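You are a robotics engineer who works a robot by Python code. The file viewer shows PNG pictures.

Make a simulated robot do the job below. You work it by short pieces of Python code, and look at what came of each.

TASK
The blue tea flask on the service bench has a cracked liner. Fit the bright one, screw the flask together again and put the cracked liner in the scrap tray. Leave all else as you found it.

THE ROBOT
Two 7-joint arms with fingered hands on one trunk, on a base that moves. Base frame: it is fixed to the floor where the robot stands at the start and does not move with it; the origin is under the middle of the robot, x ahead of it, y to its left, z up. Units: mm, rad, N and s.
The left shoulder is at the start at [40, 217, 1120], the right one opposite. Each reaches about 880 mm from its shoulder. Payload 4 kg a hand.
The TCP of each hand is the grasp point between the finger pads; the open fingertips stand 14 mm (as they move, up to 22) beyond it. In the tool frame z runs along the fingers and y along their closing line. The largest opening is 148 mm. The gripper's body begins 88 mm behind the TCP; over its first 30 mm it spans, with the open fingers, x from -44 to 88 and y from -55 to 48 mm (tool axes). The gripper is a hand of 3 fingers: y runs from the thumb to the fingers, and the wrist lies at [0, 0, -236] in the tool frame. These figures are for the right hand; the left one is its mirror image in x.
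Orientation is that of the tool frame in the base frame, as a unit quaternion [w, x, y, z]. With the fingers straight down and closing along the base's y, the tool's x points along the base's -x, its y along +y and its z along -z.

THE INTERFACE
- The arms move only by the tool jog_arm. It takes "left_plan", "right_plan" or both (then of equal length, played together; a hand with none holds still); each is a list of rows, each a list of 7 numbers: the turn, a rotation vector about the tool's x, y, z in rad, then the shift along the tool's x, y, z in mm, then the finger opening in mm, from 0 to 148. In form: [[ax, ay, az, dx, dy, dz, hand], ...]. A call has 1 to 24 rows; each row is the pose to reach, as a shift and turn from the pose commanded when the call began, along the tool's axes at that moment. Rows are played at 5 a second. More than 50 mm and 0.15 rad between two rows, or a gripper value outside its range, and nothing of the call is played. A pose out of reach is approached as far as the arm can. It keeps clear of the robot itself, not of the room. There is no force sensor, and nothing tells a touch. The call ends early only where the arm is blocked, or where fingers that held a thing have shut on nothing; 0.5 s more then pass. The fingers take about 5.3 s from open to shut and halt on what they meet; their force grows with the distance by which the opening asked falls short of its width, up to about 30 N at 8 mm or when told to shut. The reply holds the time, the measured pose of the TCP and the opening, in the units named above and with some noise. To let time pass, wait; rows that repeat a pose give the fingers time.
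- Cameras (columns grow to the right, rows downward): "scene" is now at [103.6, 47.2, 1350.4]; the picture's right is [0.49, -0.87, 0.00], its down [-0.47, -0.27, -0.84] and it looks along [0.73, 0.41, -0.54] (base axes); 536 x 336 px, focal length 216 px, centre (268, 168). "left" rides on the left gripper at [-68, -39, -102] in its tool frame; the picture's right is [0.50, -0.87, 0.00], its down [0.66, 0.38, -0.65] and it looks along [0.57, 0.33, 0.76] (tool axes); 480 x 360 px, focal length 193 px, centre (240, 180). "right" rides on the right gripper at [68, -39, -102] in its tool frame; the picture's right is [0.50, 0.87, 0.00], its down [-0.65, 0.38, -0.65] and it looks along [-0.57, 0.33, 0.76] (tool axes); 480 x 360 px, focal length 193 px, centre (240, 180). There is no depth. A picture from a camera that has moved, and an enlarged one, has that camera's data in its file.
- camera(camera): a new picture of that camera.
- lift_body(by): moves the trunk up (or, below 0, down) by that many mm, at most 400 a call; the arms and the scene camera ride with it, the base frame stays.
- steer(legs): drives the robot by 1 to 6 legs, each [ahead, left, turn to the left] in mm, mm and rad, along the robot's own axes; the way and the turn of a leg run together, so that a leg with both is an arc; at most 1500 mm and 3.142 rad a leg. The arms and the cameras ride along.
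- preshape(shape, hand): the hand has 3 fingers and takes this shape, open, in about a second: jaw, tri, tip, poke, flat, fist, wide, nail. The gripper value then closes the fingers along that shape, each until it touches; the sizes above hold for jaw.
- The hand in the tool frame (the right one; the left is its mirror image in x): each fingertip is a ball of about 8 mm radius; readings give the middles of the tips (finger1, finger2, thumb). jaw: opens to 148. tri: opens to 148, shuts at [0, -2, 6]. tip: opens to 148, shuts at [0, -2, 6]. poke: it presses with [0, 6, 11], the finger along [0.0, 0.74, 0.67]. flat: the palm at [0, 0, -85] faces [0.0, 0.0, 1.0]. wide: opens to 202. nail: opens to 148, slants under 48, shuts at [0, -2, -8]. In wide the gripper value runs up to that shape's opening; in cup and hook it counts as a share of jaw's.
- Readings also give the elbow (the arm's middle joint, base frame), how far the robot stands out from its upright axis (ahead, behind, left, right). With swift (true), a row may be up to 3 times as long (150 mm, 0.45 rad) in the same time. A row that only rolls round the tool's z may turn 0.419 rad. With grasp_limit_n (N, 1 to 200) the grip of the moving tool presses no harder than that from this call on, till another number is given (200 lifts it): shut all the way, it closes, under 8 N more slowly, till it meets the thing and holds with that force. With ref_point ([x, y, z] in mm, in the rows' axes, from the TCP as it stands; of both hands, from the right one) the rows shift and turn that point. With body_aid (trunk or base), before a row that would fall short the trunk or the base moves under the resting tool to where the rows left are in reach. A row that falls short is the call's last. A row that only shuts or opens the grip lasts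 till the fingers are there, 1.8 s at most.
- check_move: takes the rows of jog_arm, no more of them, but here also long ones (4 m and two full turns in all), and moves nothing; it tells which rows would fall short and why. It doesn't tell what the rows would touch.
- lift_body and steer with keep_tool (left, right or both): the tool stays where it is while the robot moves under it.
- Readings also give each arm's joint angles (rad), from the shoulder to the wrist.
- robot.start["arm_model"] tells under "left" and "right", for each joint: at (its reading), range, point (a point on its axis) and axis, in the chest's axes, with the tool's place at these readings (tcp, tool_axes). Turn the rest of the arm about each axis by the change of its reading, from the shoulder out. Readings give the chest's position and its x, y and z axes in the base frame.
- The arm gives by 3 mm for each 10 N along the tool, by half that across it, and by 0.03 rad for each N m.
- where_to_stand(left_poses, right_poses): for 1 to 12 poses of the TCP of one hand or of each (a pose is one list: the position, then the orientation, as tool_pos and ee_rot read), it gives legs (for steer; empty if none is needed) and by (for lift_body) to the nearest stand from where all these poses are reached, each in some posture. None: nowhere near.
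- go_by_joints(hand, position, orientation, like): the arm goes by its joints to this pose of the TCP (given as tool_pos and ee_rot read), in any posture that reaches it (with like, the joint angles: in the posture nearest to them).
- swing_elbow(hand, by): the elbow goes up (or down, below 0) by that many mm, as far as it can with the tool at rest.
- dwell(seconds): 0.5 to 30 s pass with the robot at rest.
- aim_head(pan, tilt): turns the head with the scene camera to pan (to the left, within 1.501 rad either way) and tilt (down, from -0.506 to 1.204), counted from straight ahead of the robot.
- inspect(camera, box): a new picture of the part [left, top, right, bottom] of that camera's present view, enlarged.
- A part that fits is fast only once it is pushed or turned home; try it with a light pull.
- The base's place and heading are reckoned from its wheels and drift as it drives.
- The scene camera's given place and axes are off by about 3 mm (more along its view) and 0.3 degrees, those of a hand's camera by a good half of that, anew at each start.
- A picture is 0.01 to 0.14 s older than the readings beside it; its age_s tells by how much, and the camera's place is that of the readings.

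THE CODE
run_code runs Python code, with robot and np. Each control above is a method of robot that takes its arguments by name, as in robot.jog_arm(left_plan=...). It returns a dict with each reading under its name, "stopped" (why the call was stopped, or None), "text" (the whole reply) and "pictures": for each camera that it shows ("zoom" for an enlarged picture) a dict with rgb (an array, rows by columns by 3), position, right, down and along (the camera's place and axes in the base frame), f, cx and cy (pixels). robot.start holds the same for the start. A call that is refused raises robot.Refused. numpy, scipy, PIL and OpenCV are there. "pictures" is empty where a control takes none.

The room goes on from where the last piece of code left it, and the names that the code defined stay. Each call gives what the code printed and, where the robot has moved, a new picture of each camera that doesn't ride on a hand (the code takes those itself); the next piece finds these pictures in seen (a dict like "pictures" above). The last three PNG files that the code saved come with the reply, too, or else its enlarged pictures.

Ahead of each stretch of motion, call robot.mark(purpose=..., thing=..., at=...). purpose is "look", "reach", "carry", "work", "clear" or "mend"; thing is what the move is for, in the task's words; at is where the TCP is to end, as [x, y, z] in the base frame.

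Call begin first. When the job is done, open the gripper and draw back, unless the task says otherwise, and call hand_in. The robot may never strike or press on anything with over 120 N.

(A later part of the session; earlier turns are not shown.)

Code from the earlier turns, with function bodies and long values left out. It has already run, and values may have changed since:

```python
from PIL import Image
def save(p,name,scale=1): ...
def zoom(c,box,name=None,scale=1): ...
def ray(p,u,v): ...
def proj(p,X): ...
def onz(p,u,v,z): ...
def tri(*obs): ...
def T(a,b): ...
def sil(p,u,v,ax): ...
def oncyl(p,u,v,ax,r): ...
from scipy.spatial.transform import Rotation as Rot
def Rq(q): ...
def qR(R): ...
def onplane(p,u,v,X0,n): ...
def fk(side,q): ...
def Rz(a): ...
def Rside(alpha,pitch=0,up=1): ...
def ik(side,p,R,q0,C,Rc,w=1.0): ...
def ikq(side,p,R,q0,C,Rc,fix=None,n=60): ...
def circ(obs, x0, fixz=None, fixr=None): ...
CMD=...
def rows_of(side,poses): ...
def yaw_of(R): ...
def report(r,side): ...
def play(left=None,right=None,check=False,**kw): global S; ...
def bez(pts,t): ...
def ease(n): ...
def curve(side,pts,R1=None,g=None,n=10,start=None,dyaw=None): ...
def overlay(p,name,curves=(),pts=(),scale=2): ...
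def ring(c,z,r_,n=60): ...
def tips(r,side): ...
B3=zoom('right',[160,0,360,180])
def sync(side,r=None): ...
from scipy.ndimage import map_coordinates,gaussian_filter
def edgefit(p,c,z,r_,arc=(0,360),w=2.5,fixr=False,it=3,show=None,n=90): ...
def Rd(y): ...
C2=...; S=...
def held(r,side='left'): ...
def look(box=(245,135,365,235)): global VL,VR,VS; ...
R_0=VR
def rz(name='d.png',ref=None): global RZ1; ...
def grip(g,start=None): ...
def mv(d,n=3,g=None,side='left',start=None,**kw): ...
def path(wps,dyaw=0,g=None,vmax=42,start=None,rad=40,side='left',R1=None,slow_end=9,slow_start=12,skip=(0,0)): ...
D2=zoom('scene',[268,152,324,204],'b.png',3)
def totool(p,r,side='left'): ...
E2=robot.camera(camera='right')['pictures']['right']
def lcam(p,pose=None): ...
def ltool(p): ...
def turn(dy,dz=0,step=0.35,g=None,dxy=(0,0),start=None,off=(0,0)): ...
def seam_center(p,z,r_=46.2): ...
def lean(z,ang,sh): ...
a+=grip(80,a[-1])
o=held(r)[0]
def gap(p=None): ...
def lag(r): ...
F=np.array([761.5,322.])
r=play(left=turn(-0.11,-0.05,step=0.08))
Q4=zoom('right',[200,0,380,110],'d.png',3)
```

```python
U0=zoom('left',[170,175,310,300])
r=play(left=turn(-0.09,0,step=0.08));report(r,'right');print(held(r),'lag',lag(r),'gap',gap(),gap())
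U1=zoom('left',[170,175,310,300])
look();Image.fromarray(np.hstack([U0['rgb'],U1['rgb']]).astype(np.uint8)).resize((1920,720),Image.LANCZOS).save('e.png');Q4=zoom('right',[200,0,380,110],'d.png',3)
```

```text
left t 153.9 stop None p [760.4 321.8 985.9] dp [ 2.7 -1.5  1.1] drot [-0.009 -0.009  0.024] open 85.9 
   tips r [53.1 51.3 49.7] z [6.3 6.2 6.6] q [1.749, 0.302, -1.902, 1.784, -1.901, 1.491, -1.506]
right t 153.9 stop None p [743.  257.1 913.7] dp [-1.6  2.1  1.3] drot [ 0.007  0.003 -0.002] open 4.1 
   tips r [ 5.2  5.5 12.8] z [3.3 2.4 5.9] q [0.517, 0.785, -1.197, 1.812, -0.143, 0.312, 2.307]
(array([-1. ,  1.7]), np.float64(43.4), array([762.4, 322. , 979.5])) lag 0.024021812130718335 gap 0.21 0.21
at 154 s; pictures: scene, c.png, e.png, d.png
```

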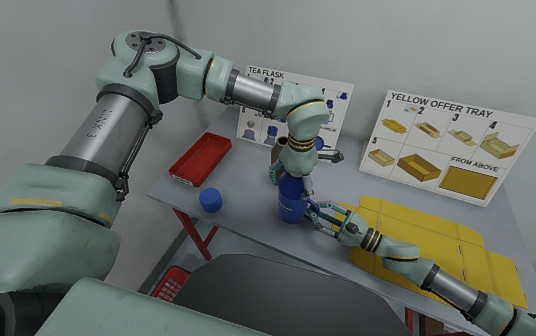

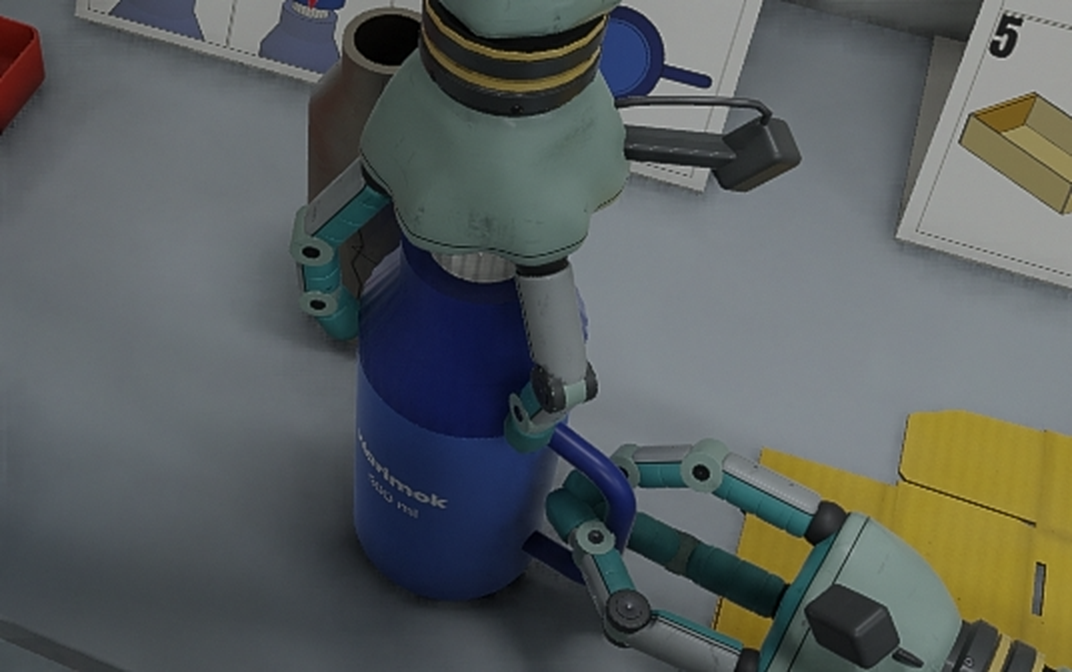

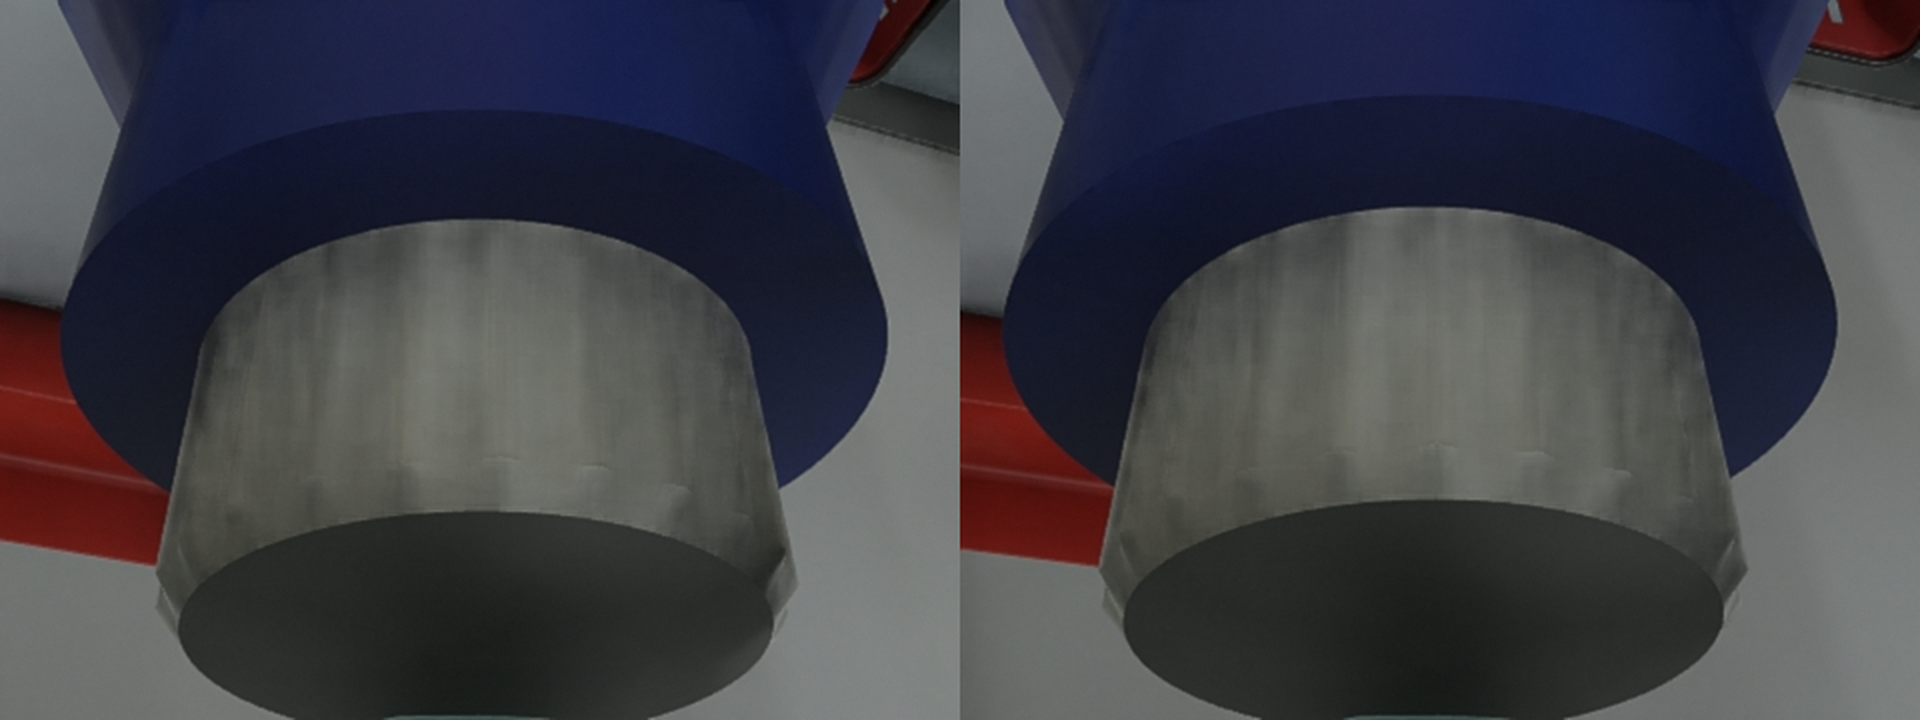

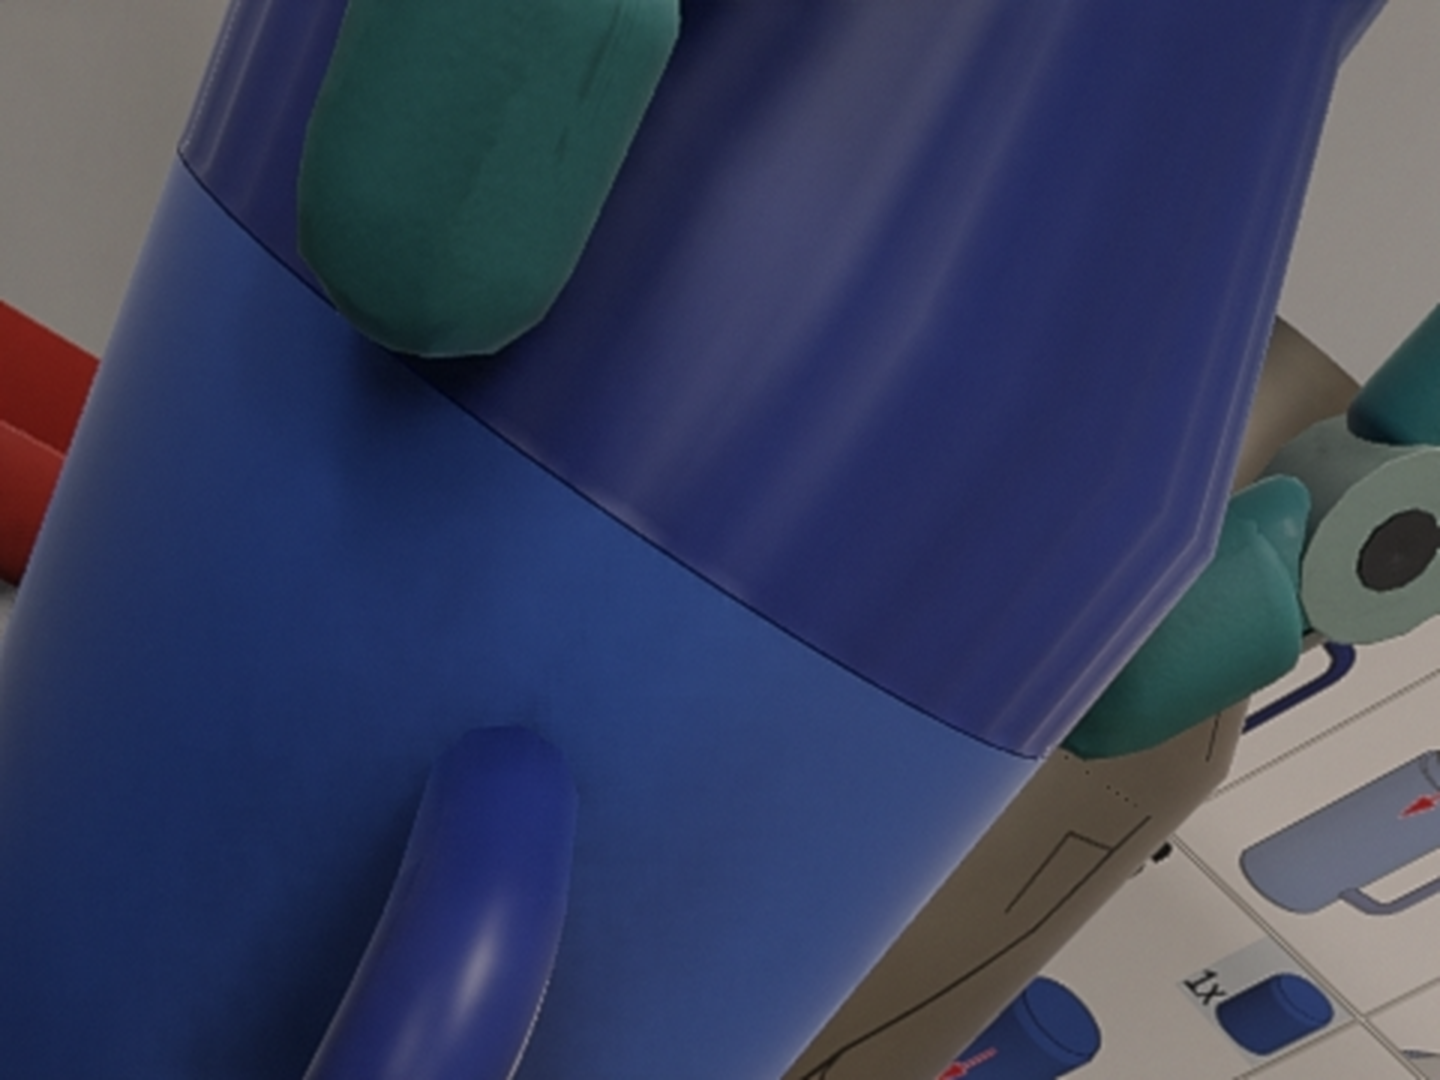

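```python
robot.mark(purpose='work',thing='shoulder of the blue tea flask (light pull)',at=[759,323,991])
r=play(left=turn(0.14,6.5,step=0.1,dxy=(1.0,0)));report(r,'right');print(held(r),'lag',lag(r))
look();Q4=zoom('right',[200,0,380,110],'d.png',3)
```

```text
left t 155.0 stop None p [759.5 323.5 990.5] dp [ 0.8  0.2 -0.8] drot [ 0.001 -0.009  0.002] open 85.9 
   tips r [53.4 49.5 49.7] z [5.2 5.2 6.6] q [1.752, 0.304, -1.892, 1.791, -1.908, 1.511, -1.384]
right t 155.0 stop None p [745.1 254.7 913.3] dp [ 0.5 -0.3  0.9] drot [ 0.004  0.001 -0.002] open 8.2 
   tips r [ 5.5  5.9 10.7] z [2.  1.4 4.9] q [0.522, 0.787, -1.199, 1.808, -0.143, 0.316, 2.309]
(array([-2.3,  1.1]), np.float64(42.9), array([762. , 322.7, 984.9])) lag 0.002268318590271605
at 158 s; pictures: scene, b.png, c.png, d.png
```

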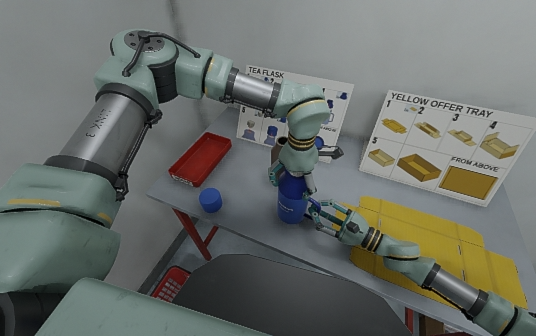

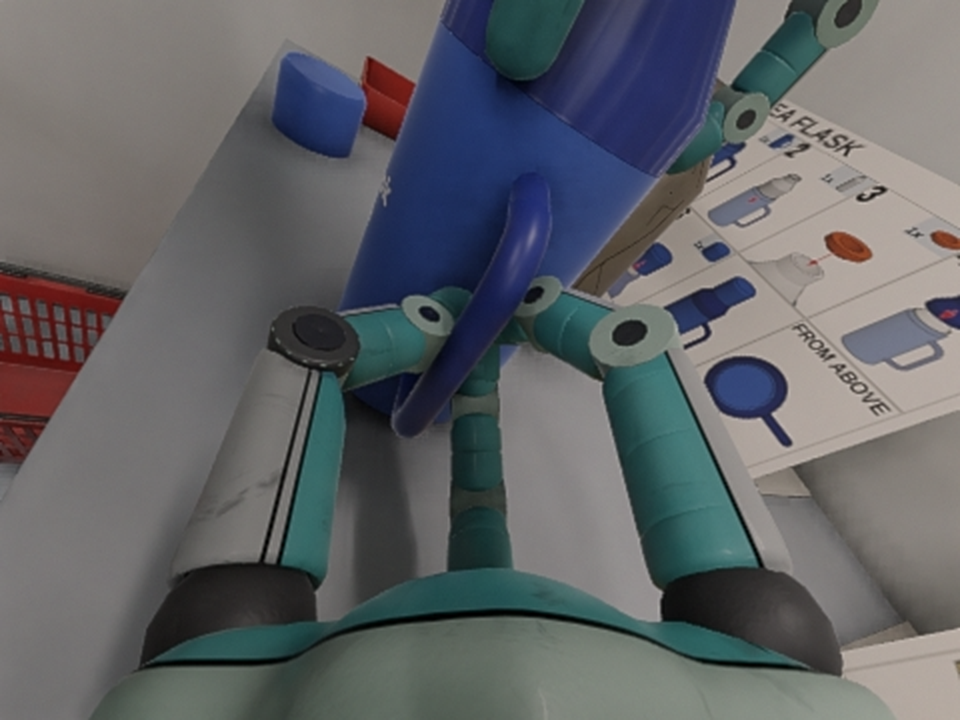

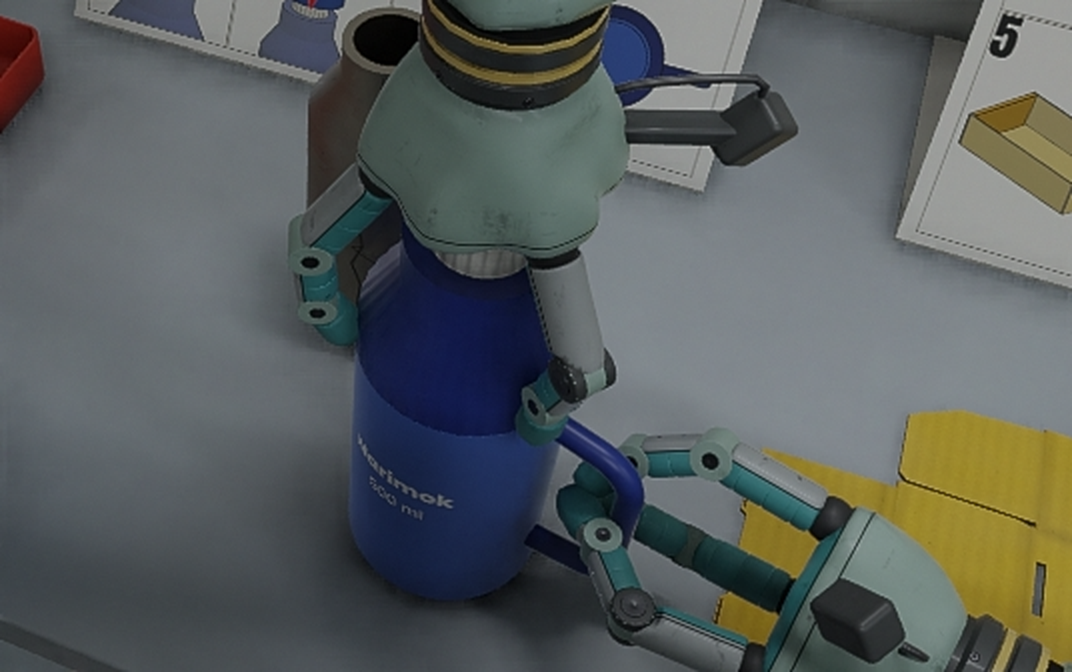

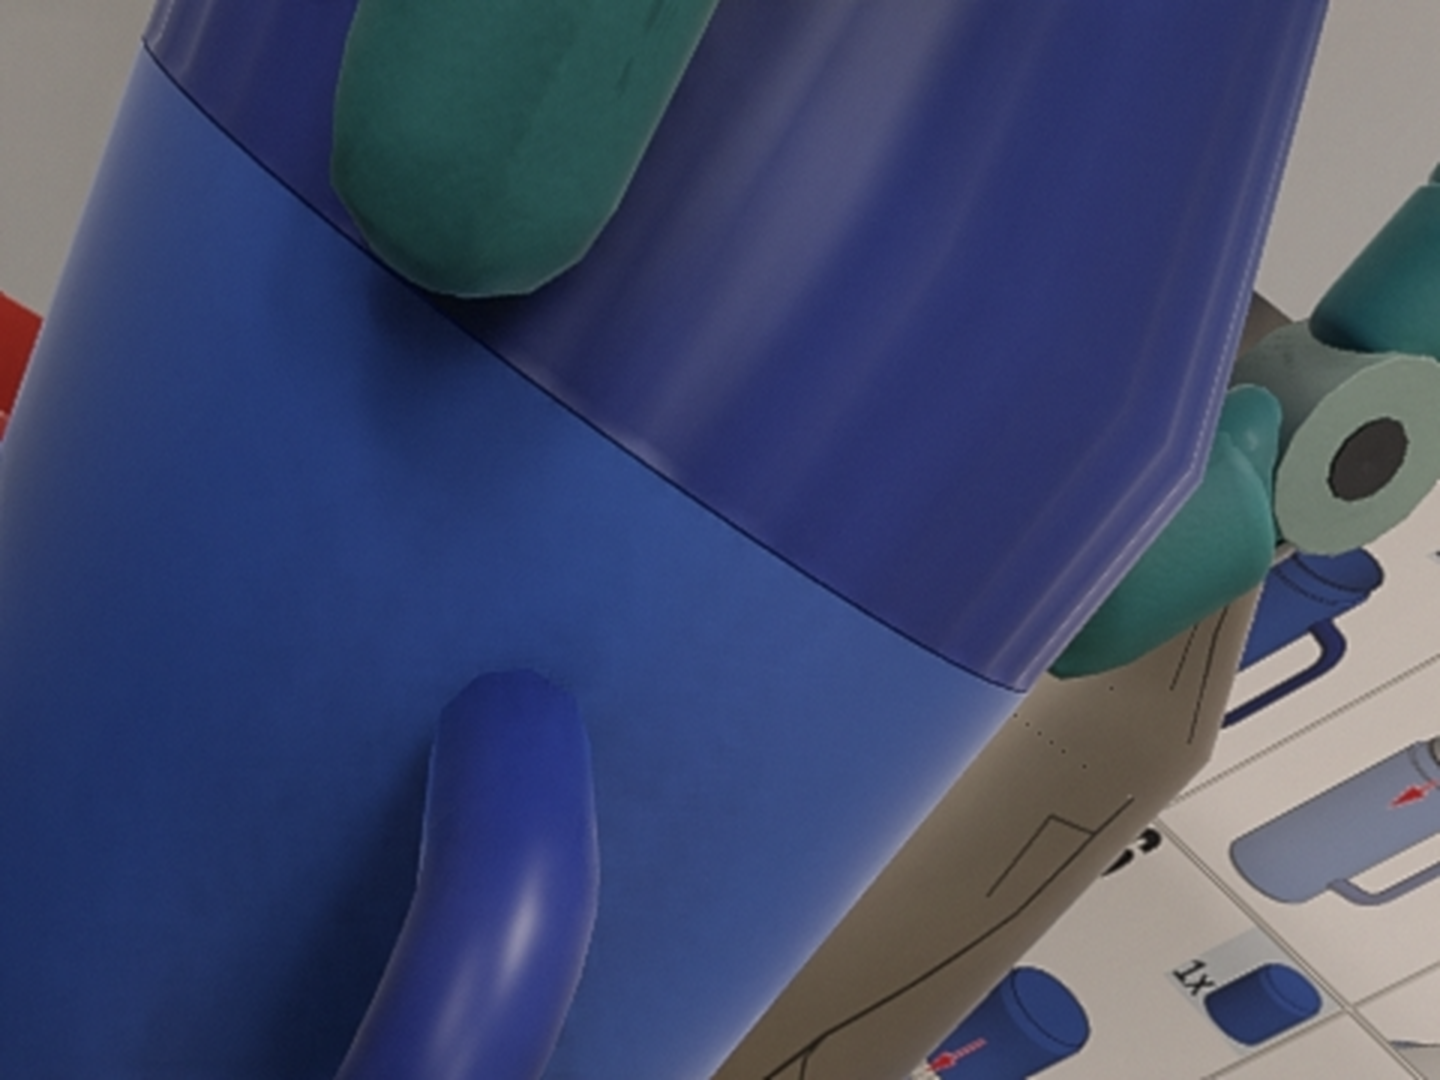

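```python
robot.mark(purpose='clear',thing='shoulder of the blue tea flask',at=[761,322,1095])
a=mv([0,0,-5.5],2);a+=grip(110,a[-1])
r=play(left=a);report(r,'right')
if not r['stopped']:
    CUP=np.array([718.2,589.5]);p0=CMD['left'][0]
    robot.mark(purpose='reach',thing='cup of the blue tea flask',at=[718,589.5,843.5])
    a=path([(p0[0]+2,p0[1],1115),(*CUP,1075),(*CUP,843.5)],dyaw=2.2,rad=[28,110],skip=(2,1),slow_end=7);a=[(p,R,110 if i<4 else 90) for i,(p,R,g) in enumerate(a)];print(len(a))
    r=play(left=a);report(r,'right')
V0=robot.camera(camera='left')['pictures']['left'];save(V0,'a.png',2)
V1=zoom('scene',[268,152,324,204],'b.png',3)
V2=robot.camera(camera='right')['pictures']['right'];save(V2,'c.png',2);print(gap())
```

```text
left t 160.2 stop None p [758.7 323.1 986.1] dp [ 0.  -0.2  0.3] drot [ 0.003 -0.003  0.   ] open 110.1 
   tips r [64.3 62.3 63.6] z [6.2 7.  6.3] q [1.745, 0.3, -1.897, 1.785, -1.908, 1.51, -1.393]
right t 160.2 stop None p [745.9 254.5 912.7] dp [ 1.3 -0.5  0.3] drot [0.    0.002 0.002] open 10.3 
   tips r [8.4 6.9 9.6] z [2.9 3.1 3.9] q [0.524, 0.789, -1.201, 1.801, -0.147, 0.325, 2.307]
19
left t 165.9 stop None p [718.1 589.2 844.5] dp [-0.1 -0.3  1. ] drot [ 0.     0.003 -0.002] open 89.4 
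   tips r [53.1 52.5 53.8] z [6.9 5.4 6.5] q [1.391, 0.956, -1.894, 1.874, -2.218, 1.368, 0.405]
right t 165.9 stop None p [744.5 255.1 913.2] dp [-0.1  0.1  0.8] drot [ 0.001  0.001 -0.001] open 9.8 
   tips r [7.1 4.5 7. ] z [2.3 1.3 3.3] q [0.524, 0.789, -1.201, 1.799, -0.147, 0.325, 2.309]
0.15
at 169 s; pictures: scene, a.png, b.png, c.png
```

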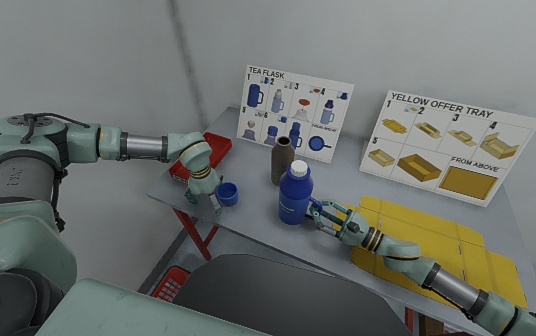

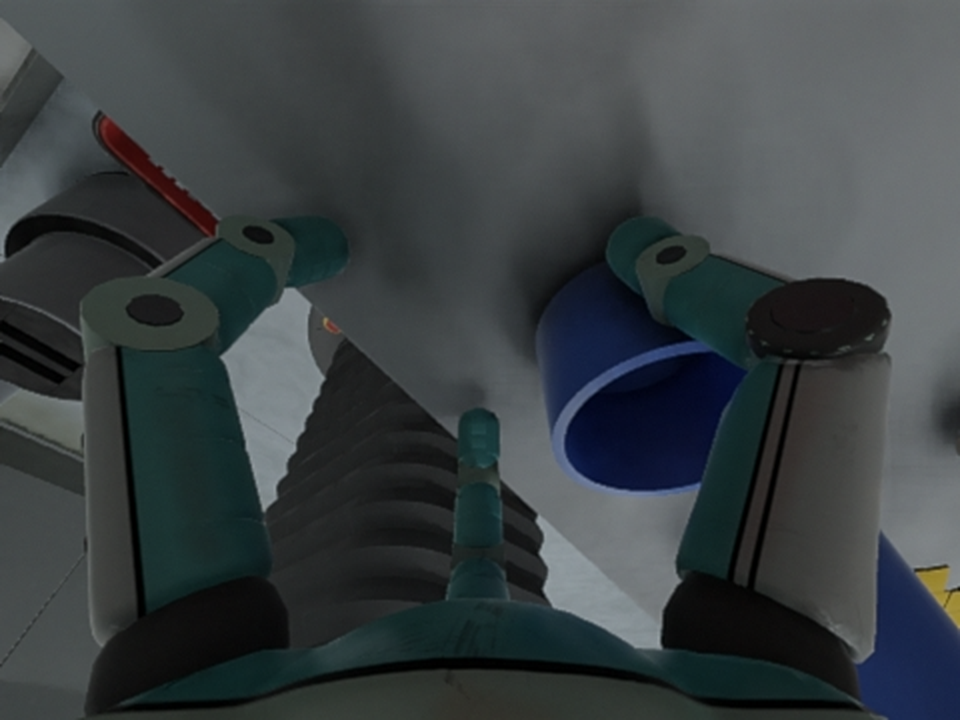

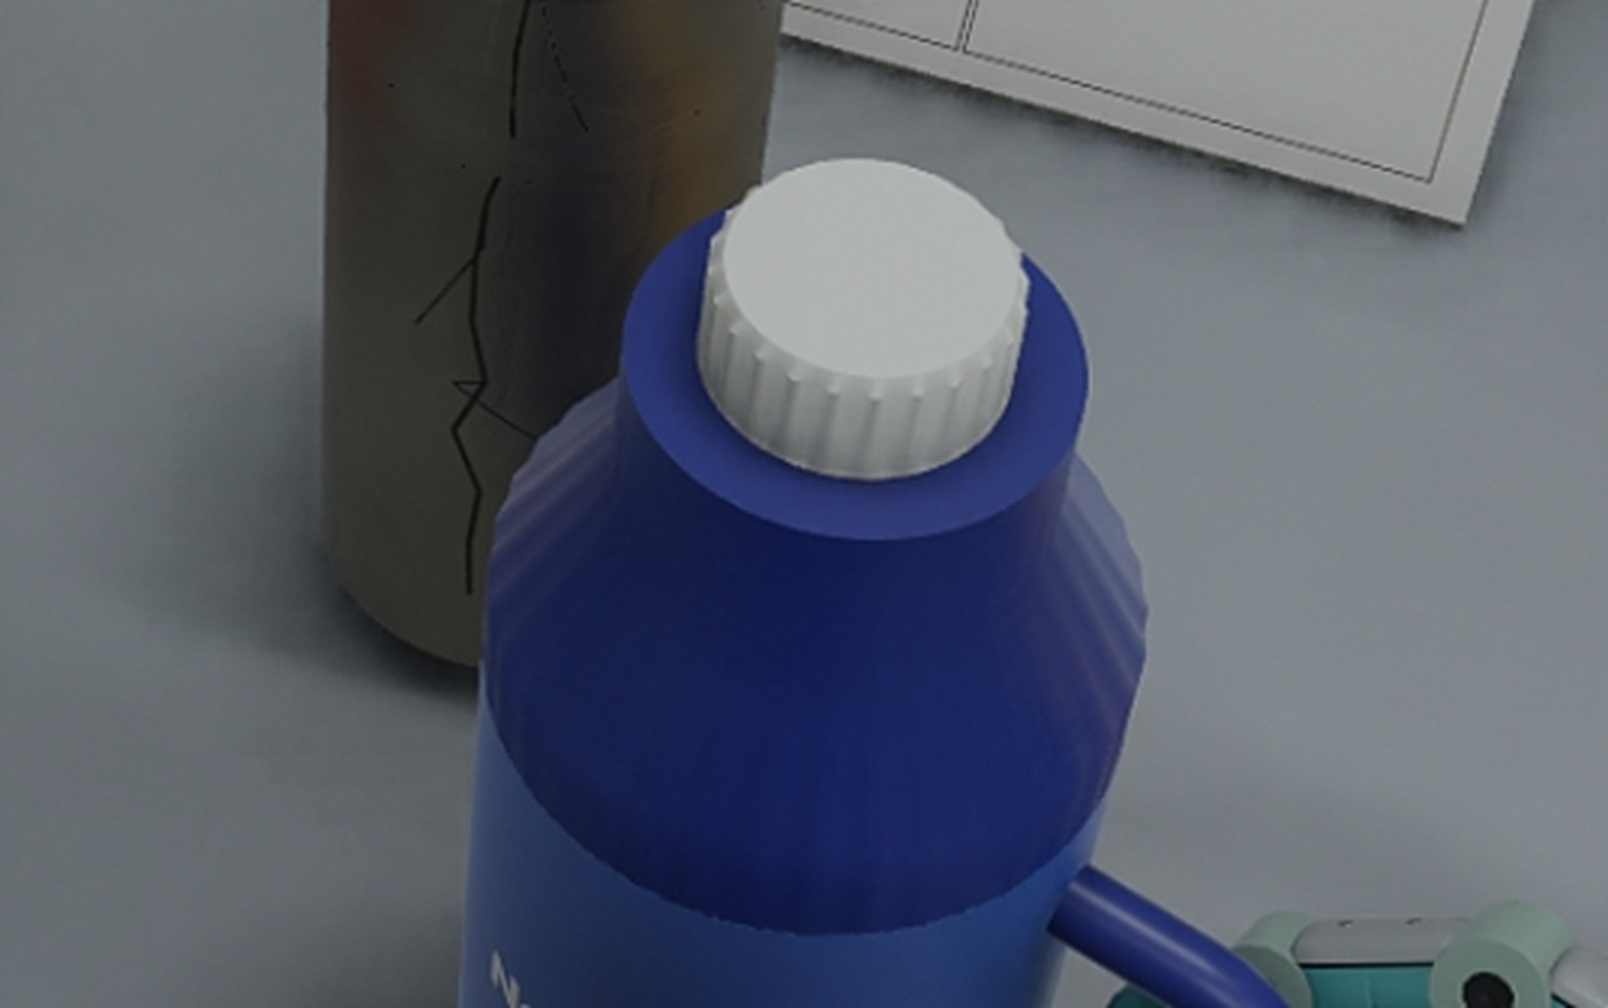

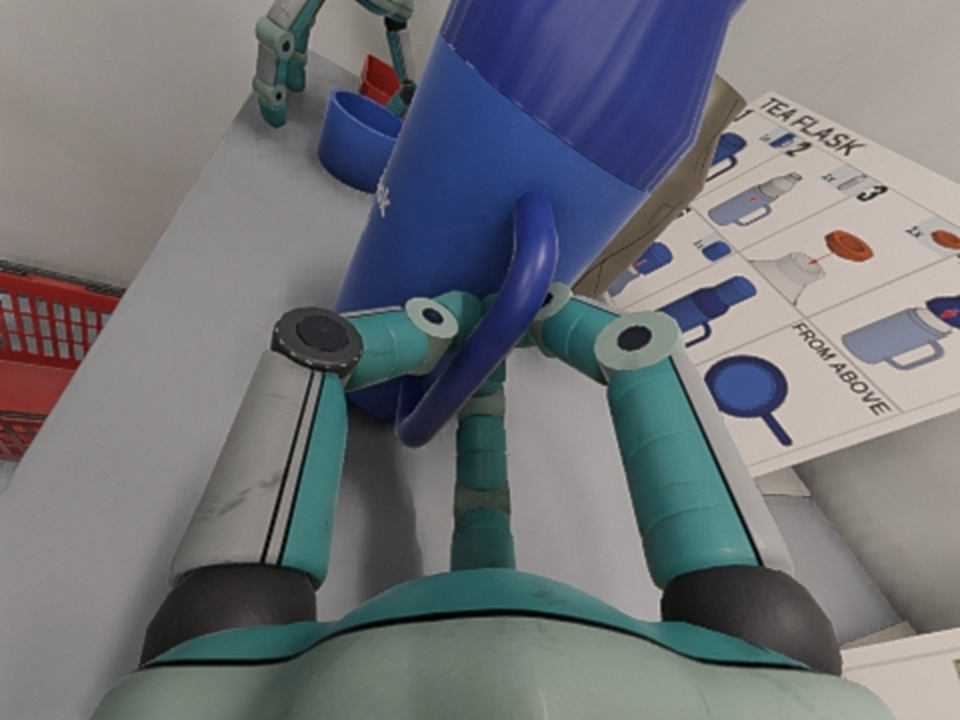

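```python
W0=zoom('left',[260,120,390,255],'a.png',2);W1=zoom('scene',[180,165,260,225],'b.png',3)
e=lcam(V0);print(circ([(e,[(554,440),(590,385),(680,343),(580,478),(650,496),(700,489)],2)],[725,520,871,35],fixz=871.5))
print(edgefit(W1,(724,518),871.5,35,w=4,arc=(-170,50)))
print(edgefit(V1,(764,319),1055,18.9,w=3),edgefit(D2,(760.6,323.6),1055,18.9,w=2))
print(edgefit(V1,(764,319),1036.5,30.7,w=3,arc=(80,300)),edgefit(D2,(760.6,323.6),1036.5,30.7,w=2,arc=(80,300)))
print(S['text'])
```

```text
(array([754.8, 542.4, 871.5,  35.2]), 0.88)
(array([726.66, 519.73]), 32.55, 0.5)
(array([763.42, 319.39]), 20.5, 0.7) (array([760.41, 323.47]), 18.91, 0.83)
(array([765.75, 319.61]), 30.69, 0.94) (array([760.74, 323.56]), 30.64, 0.93)
time: 165.9
left_tool_pos: [718.1, 589.2, 844.5]
left_ee_rot: [-0.001, -0.651, 0.759, 0.001]
left_opening: 89.4
left_shape: jaw
left_fingertips: [[-46.4, 25.8, 6.9], [45.4, 26.3, 5.4], [-0.2, -53.8, 6.5]]
left_joint angles: [1.391, 0.956, -1.894, 1.874, -2.218, 1.368, 0.405]
left_elbow: [542.3, 774.3, 1201.0]
right_tool_pos: [744.5, 255.1, 913.2]
right_ee_rot: [-0.395, 0.595, 0.418, 0.561]
right_opening: 9.8
right_shape: jaw
right_fingertips: [[7.0, 1.3, 2.3], [-3.3, 3.0, 1.3], [0.1, -7.0, 3.3]]
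right_joint angles: [0.524, 0.789, -1.201, 1.799, -0.147, 0.325, 2.309]
right_elbow: [505.2, -181.2, 1015.8]
left joints allow a turn about the tool's z of: [3.665, -3.142]
trunk travel left (down, up): [-421.0, 84.0]
robot x, y, heading: [297.2, 264.2, 0.045]
stands out: [516.0, 276.0, 574.0, 531.0]
chest position: [301.7, 267.8, 1249.8]
chest axes: [[0.999, 0.0438, -0.0038], [-0.0438, 0.999, -0.0004], [0.0038, 0.0005, 1.0]]
head pan, tilt: [0.248, 0.848]
at 171 s; pictures: a.png, b.png
```

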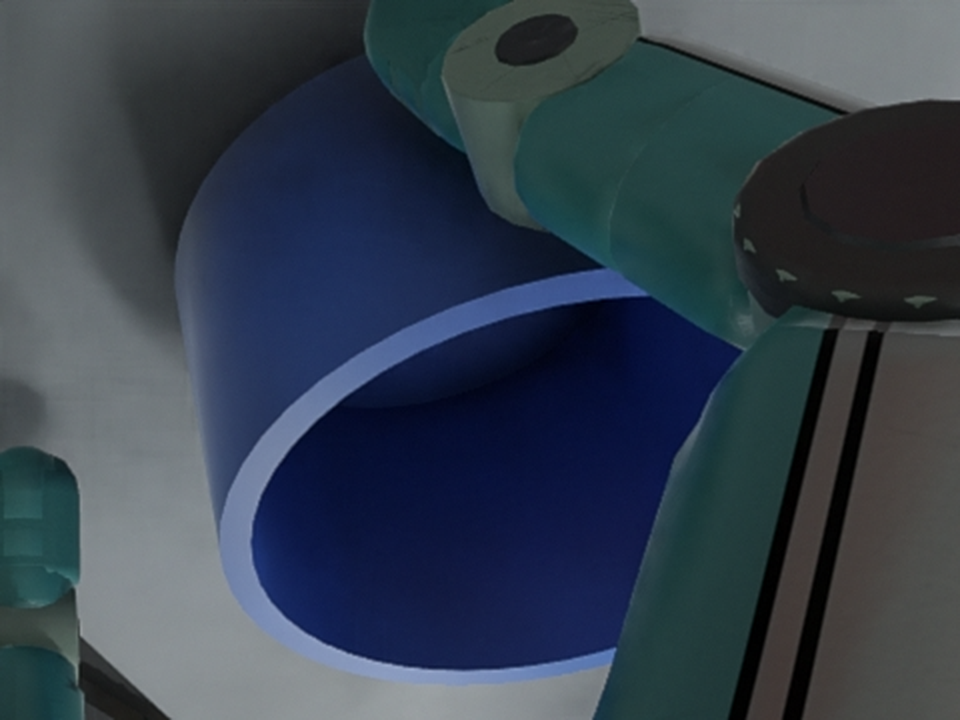

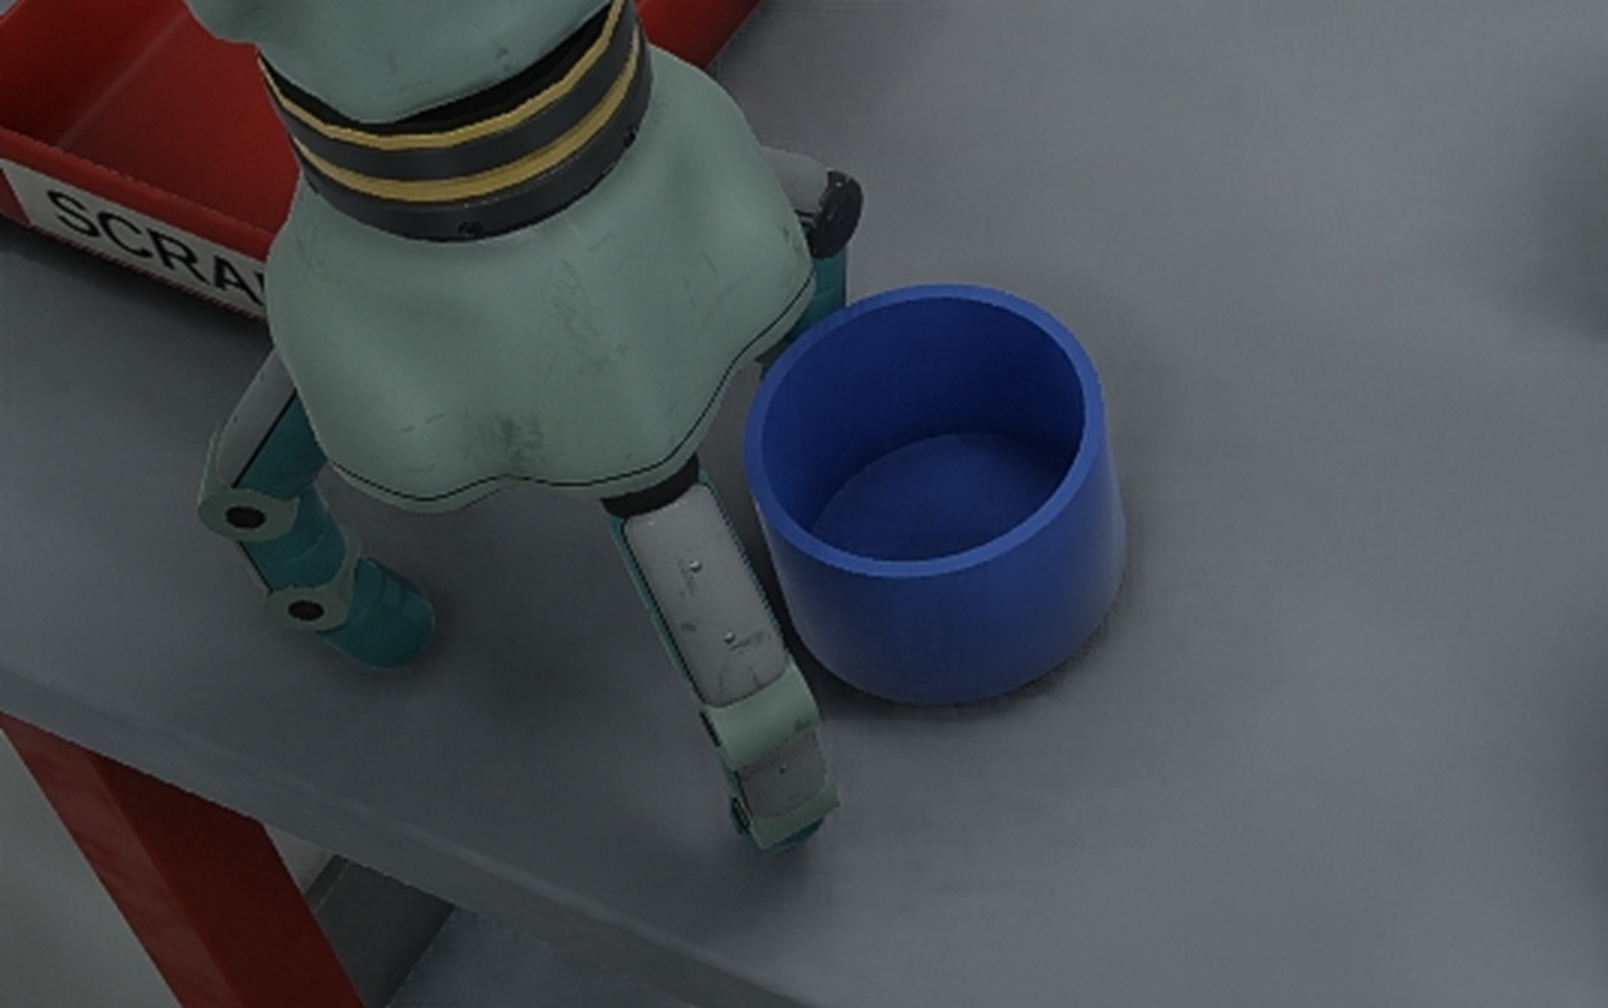

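```python
print(circ([(W1,[(744,440),(940,284),(1103,410),(890,578),(800,335),(1050,515)],3)],[725,520,871,35],fixz=871.5))
C=np.array(S['chest position']);Rc=np.array(S['chest axes']).T
def simpath(side,poses,q):
    out=[]
    for p,R,g in poses:
        q,e,pts=ikq(side,p,R,q,C,Rc,n=30);out.append((q,e,pts))
    return out
HO=np.array([690,330,1150.])
for az in (-90,-105):
  zl=np.array([np.cos(np.radians(az)),np.sin(np.radians(az)),0]);ax_=np.cross([0,0,-1],zl)
  RL=Rot.from_rotvec(ax_*np.pi/2).as_matrix()@CMD['left'][1];print(az,'\n',RL)
  st0=(np.array([755,542,865.]),CMD['left'][1],58)
  a=path([(755,542,1000),HO-zl*80],R1=RL,start=st0,rad=120,skip=(2,0))
  for q,e,pts in simpath('left',a,np.array(S['left_joint angles']))[::2]: print(q,round(e,1),pts[3].round(),pts[5].round())
```

```text
(array([756.5, 540. , 871.5,  35. ]), 0.58)
-90 
 [[-0.15  -0.989  0.   ]
 [-0.    -0.    -1.   ]
 [ 0.989 -0.15  -0.   ]]
[ 1.444  0.813 -1.86   1.791 -2.163  1.445  0.413] 0.1 [ 586.  740. 1208.] [ 755.  542. 1108.]
[ 1.498  0.869 -1.815  1.829 -2.074  1.465  0.352] 0.0 [ 573.  755. 1226.] [ 754.  557. 1145.]
[ 1.506  1.01  -1.665  1.839 -1.776  1.406  0.171] 0.0 [ 534.  786. 1235.] [ 749.  611. 1195.]
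[ 1.471  1.099 -1.523  1.858 -1.485  1.349  0.061] 0.0 [ 506.  803. 1234.] [ 736.  644. 1224.]
[ 1.382  1.152 -1.394  1.918 -1.199  1.221  0.015] 0.0 [ 487.  812. 1224.] [ 717.  653. 1229.]
[ 1.233  1.175 -1.281  1.974 -0.895  1.059 -0.099] 0.0 [ 474.  816. 1204.] [ 701.  652. 1208.]
[ 1.022  1.159 -1.161  1.983 -0.58   0.975 -0.357] 0.0 [ 466.  813. 1172.] [ 692.  649. 1163.]
-105 
 [[ 0.107 -0.96  -0.259]
 [-0.029  0.257 -0.966]
 [ 0.994  0.111 -0.   ]]
[ 1.444  0.813 -1.86   1.791 -2.163  1.445  0.413] 0.1 [ 586.  740. 1208.] [ 755.  542. 1108.]
[ 1.501  0.859 -1.819  1.81  -2.058  1.477  0.334] 0.0 [ 576.  752. 1226.] [ 759.  557. 1145.]
[ 1.527  0.953 -1.692  1.744 -1.728  1.498  0.09 ] 0.0 [ 551.  774. 1237.] [ 772.  608. 1194.]
[ 1.513  0.993 -1.576  1.686 -1.449  1.548 -0.057] 0.0 [ 539.  782. 1238.] [ 779.  638. 1223.]
[ 1.447  1.002 -1.46   1.679 -1.191  1.532 -0.1  ] 0.0 [ 536.  784. 1227.] [ 778.  645. 1229.]
[ 1.33   0.995 -1.356  1.689 -0.938  1.462 -0.149] 0.0 [ 534.  783. 1204.] [ 775.  643. 1208.]
[ 1.175  0.971 -1.268  1.678 -0.702  1.424 -0.275] 0.0 [ 531.  778. 1171.] [ 773.  638. 1163.]
at 171 s; pictures: none, as the robot has not moved
```

```python
CUP=np.array([755.5,541.5]);p0=CMD['left'][0]
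robot.mark(purpose='mend',thing='cup of the blue tea flask (turn it over)',at=[755.5,541.5,865])
a=path([(p0[0]-4,p0[1]+6,915),(*CUP,915),(*CUP,900)],rad=[18,10],g=100,vmax=20,slow_start=6,slow_end=6);print(len(a))
r=play(left=a)
X0=zoom('left',[160,60,320,200],'a.png',2);print(edgefit(lcam(X0),CUP,871.5,31.7,w=1.8),edgefit(lcam(X0),CUP,871.5,35,w=1.8))
```

```text
10
left t 174.5 stop None p [756.  541.9 900.5] dp [0.5 0.4 0.5] drot [ 0.     0.003 -0.002] open 98.2 
   tips r [57.9 57.6 57.1] z [6.1 5.9 5.2] q [1.496, 0.833, -1.834, 1.843, -2.155, 1.518, 0.398]
(array([755.12, 542.03]), 33.36, 0.51) (array([755.22, 542.37]), 33.38, 0.51)
at 175 s; pictures: scene, a.png
```

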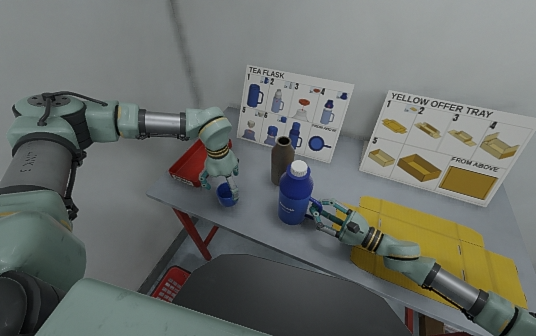

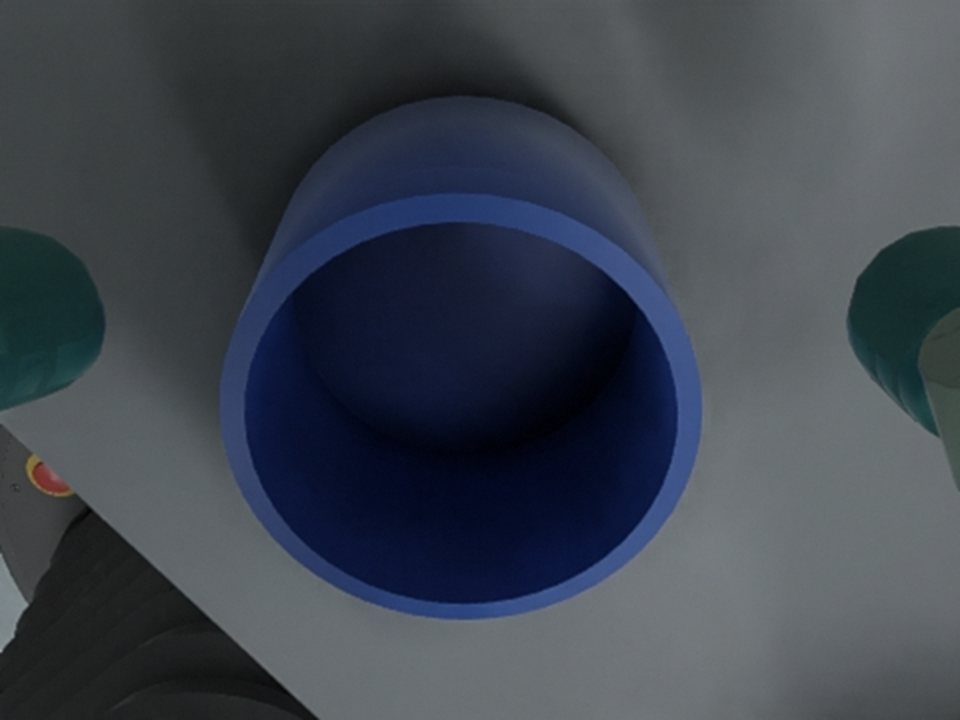

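```python
c,_=circ([(lcam(X0),[(220,410),(461,193),(703,410),(461,619)],2)],[755,541,871,35],fixz=871.5);print(c)
CUP=c[:2]-(CMD['left'][1]@np.array([-1.0,0.4,0]))[:2];print(CUP)
CMD['right']=[np.array([745.6,254.3,912.6]),Rq(S['right_ee_rot']),0]
a=path([(*CUP,865)],g=90,vmax=14,slow_end=6);a+=grip(58,a[-1])
pr=CMD['right'];b=[(pr[0],pr[1],50)]*len(a)
r=play(left=a,right=b,grasp_limit_n=14);print(held(r))
X1=robot.camera(camera='left')['pictures']['left'];save(X1,'a.png',2);X2=robot.camera(camera='right')['pictures']['right'];save(X2,'b.png',2)
RL=np.array([[0,0,1.],[-1,0,0],[0,-1,0]]).T;RR=np.array([[0,0,1.],[1,0,0],[0,1,0]]).T;print(np.linalg.det(RL),np.linalg.det(RR))
HL=np.array([680,370,1160.]);HR=np.array([680,285,1160.])
a=path([(*CUP,1130),HL],R1=RL,rad=130,skip=(2,1),vmax=30);n=len(a)
b=curve('right',[pr[0]-pr[1][:,2]*130,(680,190,1160),HR],RR,100,n=n);b=[(p,R,50 if i<4 else 100) for i,(p,R,g) in enumerate(b)]
print(n,np.array([x[0] for x in b]).round().tolist(),np.array([x[0] for x in a]).round().tolist())
play(left=a,right=b,check=True);
```

```text
[753.4 542.9 871.5  35.1]
[753.645 541.851]
left t 179.4 stop None p [753.6 541.3 865.5] dp [-0.  -0.6  0.5] drot [ 0.     0.003 -0.002] open 64.5 
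   tips r [40.2 40.1 39.9] z [6.2 5.6 6.3] q [1.435, 0.815, -1.864, 1.806, -2.178, 1.436, 0.431]
right t 179.4 stop None p [744.5 254.9 913.2] dp [-1.1  0.6  0.6] drot [0.001 0.001 0.001] open 50.4 
   tips r [33.3 33.9 32.9] z [5.8 5.6 5.7] q [0.522, 0.787, -1.201, 1.798, -0.147, 0.326, 2.307]
(array([-0.1,  0.2]), np.float64(32.1), array([753.4, 541.4, 859.5]))
1.0 1.0
17 [[743.0, 246.0, 913.0], [736.0, 230.0, 918.0], [728.0, 213.0, 928.0], [721.0, 200.0, 944.0], [714.0, 191.0, 963.0], [708.0, 186.0, 984.0], [703.0, 185.0, 1005.0], [699.0, 186.0, 1027.0], [695.0, 190.0, 1048.0], [691.0, 196.0, 1069.0], [688.0, 204.0, 1089.0], [686.0, 214.0, 1108.0], [684.0, 226.0, 1126.0], [682.0, 241.0, 1142.0], [681.0, 260.0, 1154.0], [680.0, 276.0, 1159.0], [680.0, 285.0, 1160.0]] [[754.0, 542.0, 874.0], [754.0, 542.0, 894.0], [754.0, 542.0, 922.0], [754.0, 542.0, 950.0], [754.0, 542.0, 979.0], [754.0, 542.0, 1007.0], [753.0, 539.0, 1035.0], [750.0, 533.0, 1063.0], [745.0, 522.0, 1089.0], [738.0, 505.0, 1111.0], [729.0, 485.0, 1128.0], [719.0, 461.0, 1140.0], [708.0, 436.0, 1148.0], [697.0, 411.0, 1153.0], [688.0, 390.0, 1157.0], [683.0, 376.0, 1159.0], [680.0, 370.0, 1160.0]]
every row is in reach
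left fingertips at the last pose, as now bent (base frame): [[660.0, 364.0, 1125.0], [660.0, 364.0, 1195.0], [720.0, 364.0, 1160.0]]
right fingertips at the last pose, as now bent (base frame): [[696.0, 292.0, 1189.0], [697.0, 292.0, 1131.0], [647.0, 292.0, 1160.0]]
at 179 s; pictures: scene, a.png, b.png
```

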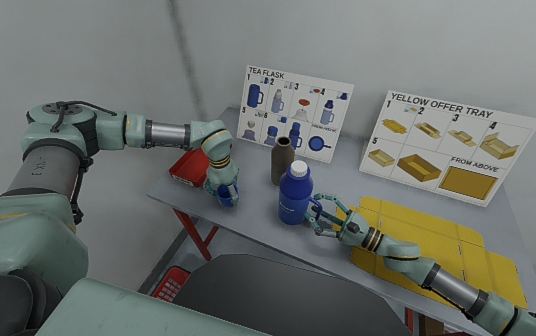

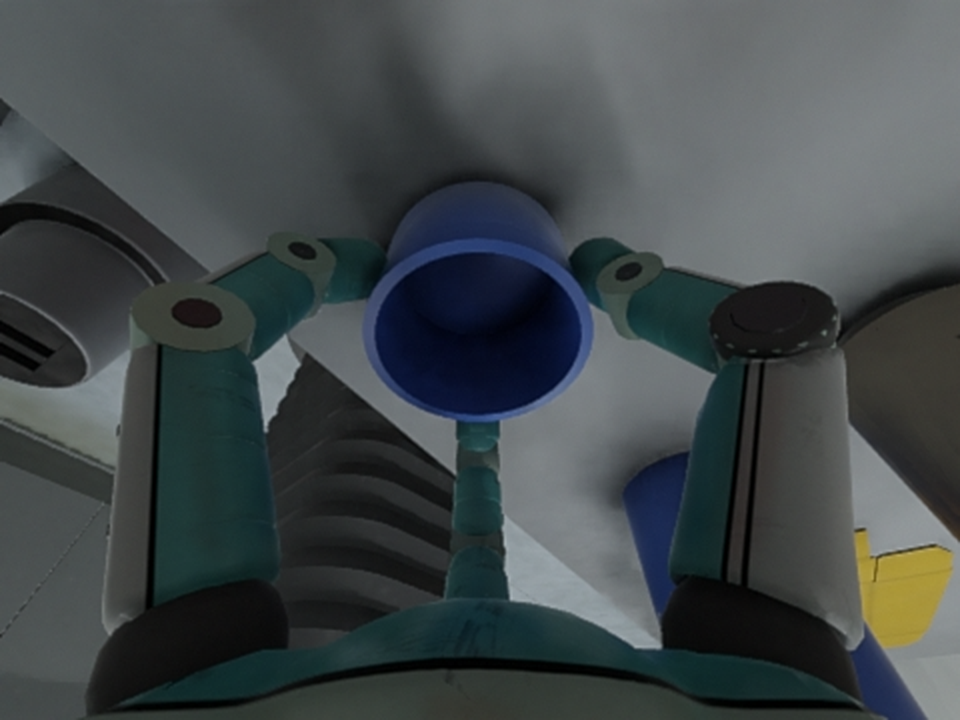

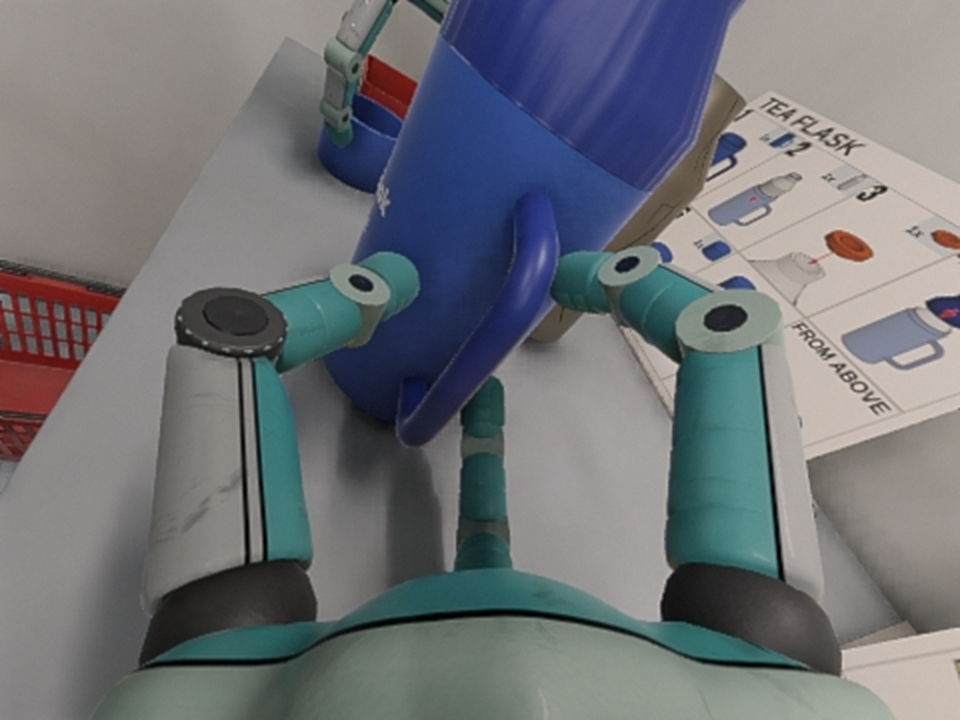

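```python
robot.mark(purpose='mend',thing='cup of the blue tea flask (pass to the right hand)',at=HL.tolist())
b=curve('right',[pr[0]-pr[1][:,2]*140+pr[1][:,1]*28,(690,180,1160),HR],RR,100,n=n);b=[(p,R,72 if i<4 else 100) for i,(p,R,g) in enumerate(b)]
r=play(left=a,right=b);print(held(r))
X1=robot.camera(camera='left')['pictures']['left'];save(X1,'a.png',2);X2=robot.camera(camera='right')['pictures']['right'];X3=zoom('right',[160,50,320,200],'b.png',2)
```

```text
left t 183.4 stop None p [ 681.   369.  1159.8] dp [ 1.  -1.  -0.2] drot [ 0.    -0.     0.004] open 64.5 
   tips r [39.2 40.1 39.9] z [5.8 5.6 6.3] q [1.021, 1.103, -1.18, 2.103, -0.499, 0.771, -0.155]
right t 183.4 stop None p [ 678.9  285.1 1160.2] dp [-1.1  0.1  0.2] drot [ 0.002  0.002 -0.004] open 98.3 
   tips r [57.6 58.2 57.3] z [6.2 7.  5.4] q [1.337, 0.941, -1.616, 2.255, 0.138, 0.251, 2.613]
(array([ 0.5, -0.2]), np.float64(31.7), array([ 681.2,  363.1, 1160.3]))
at 183 s; pictures: scene, a.png, b.png
```

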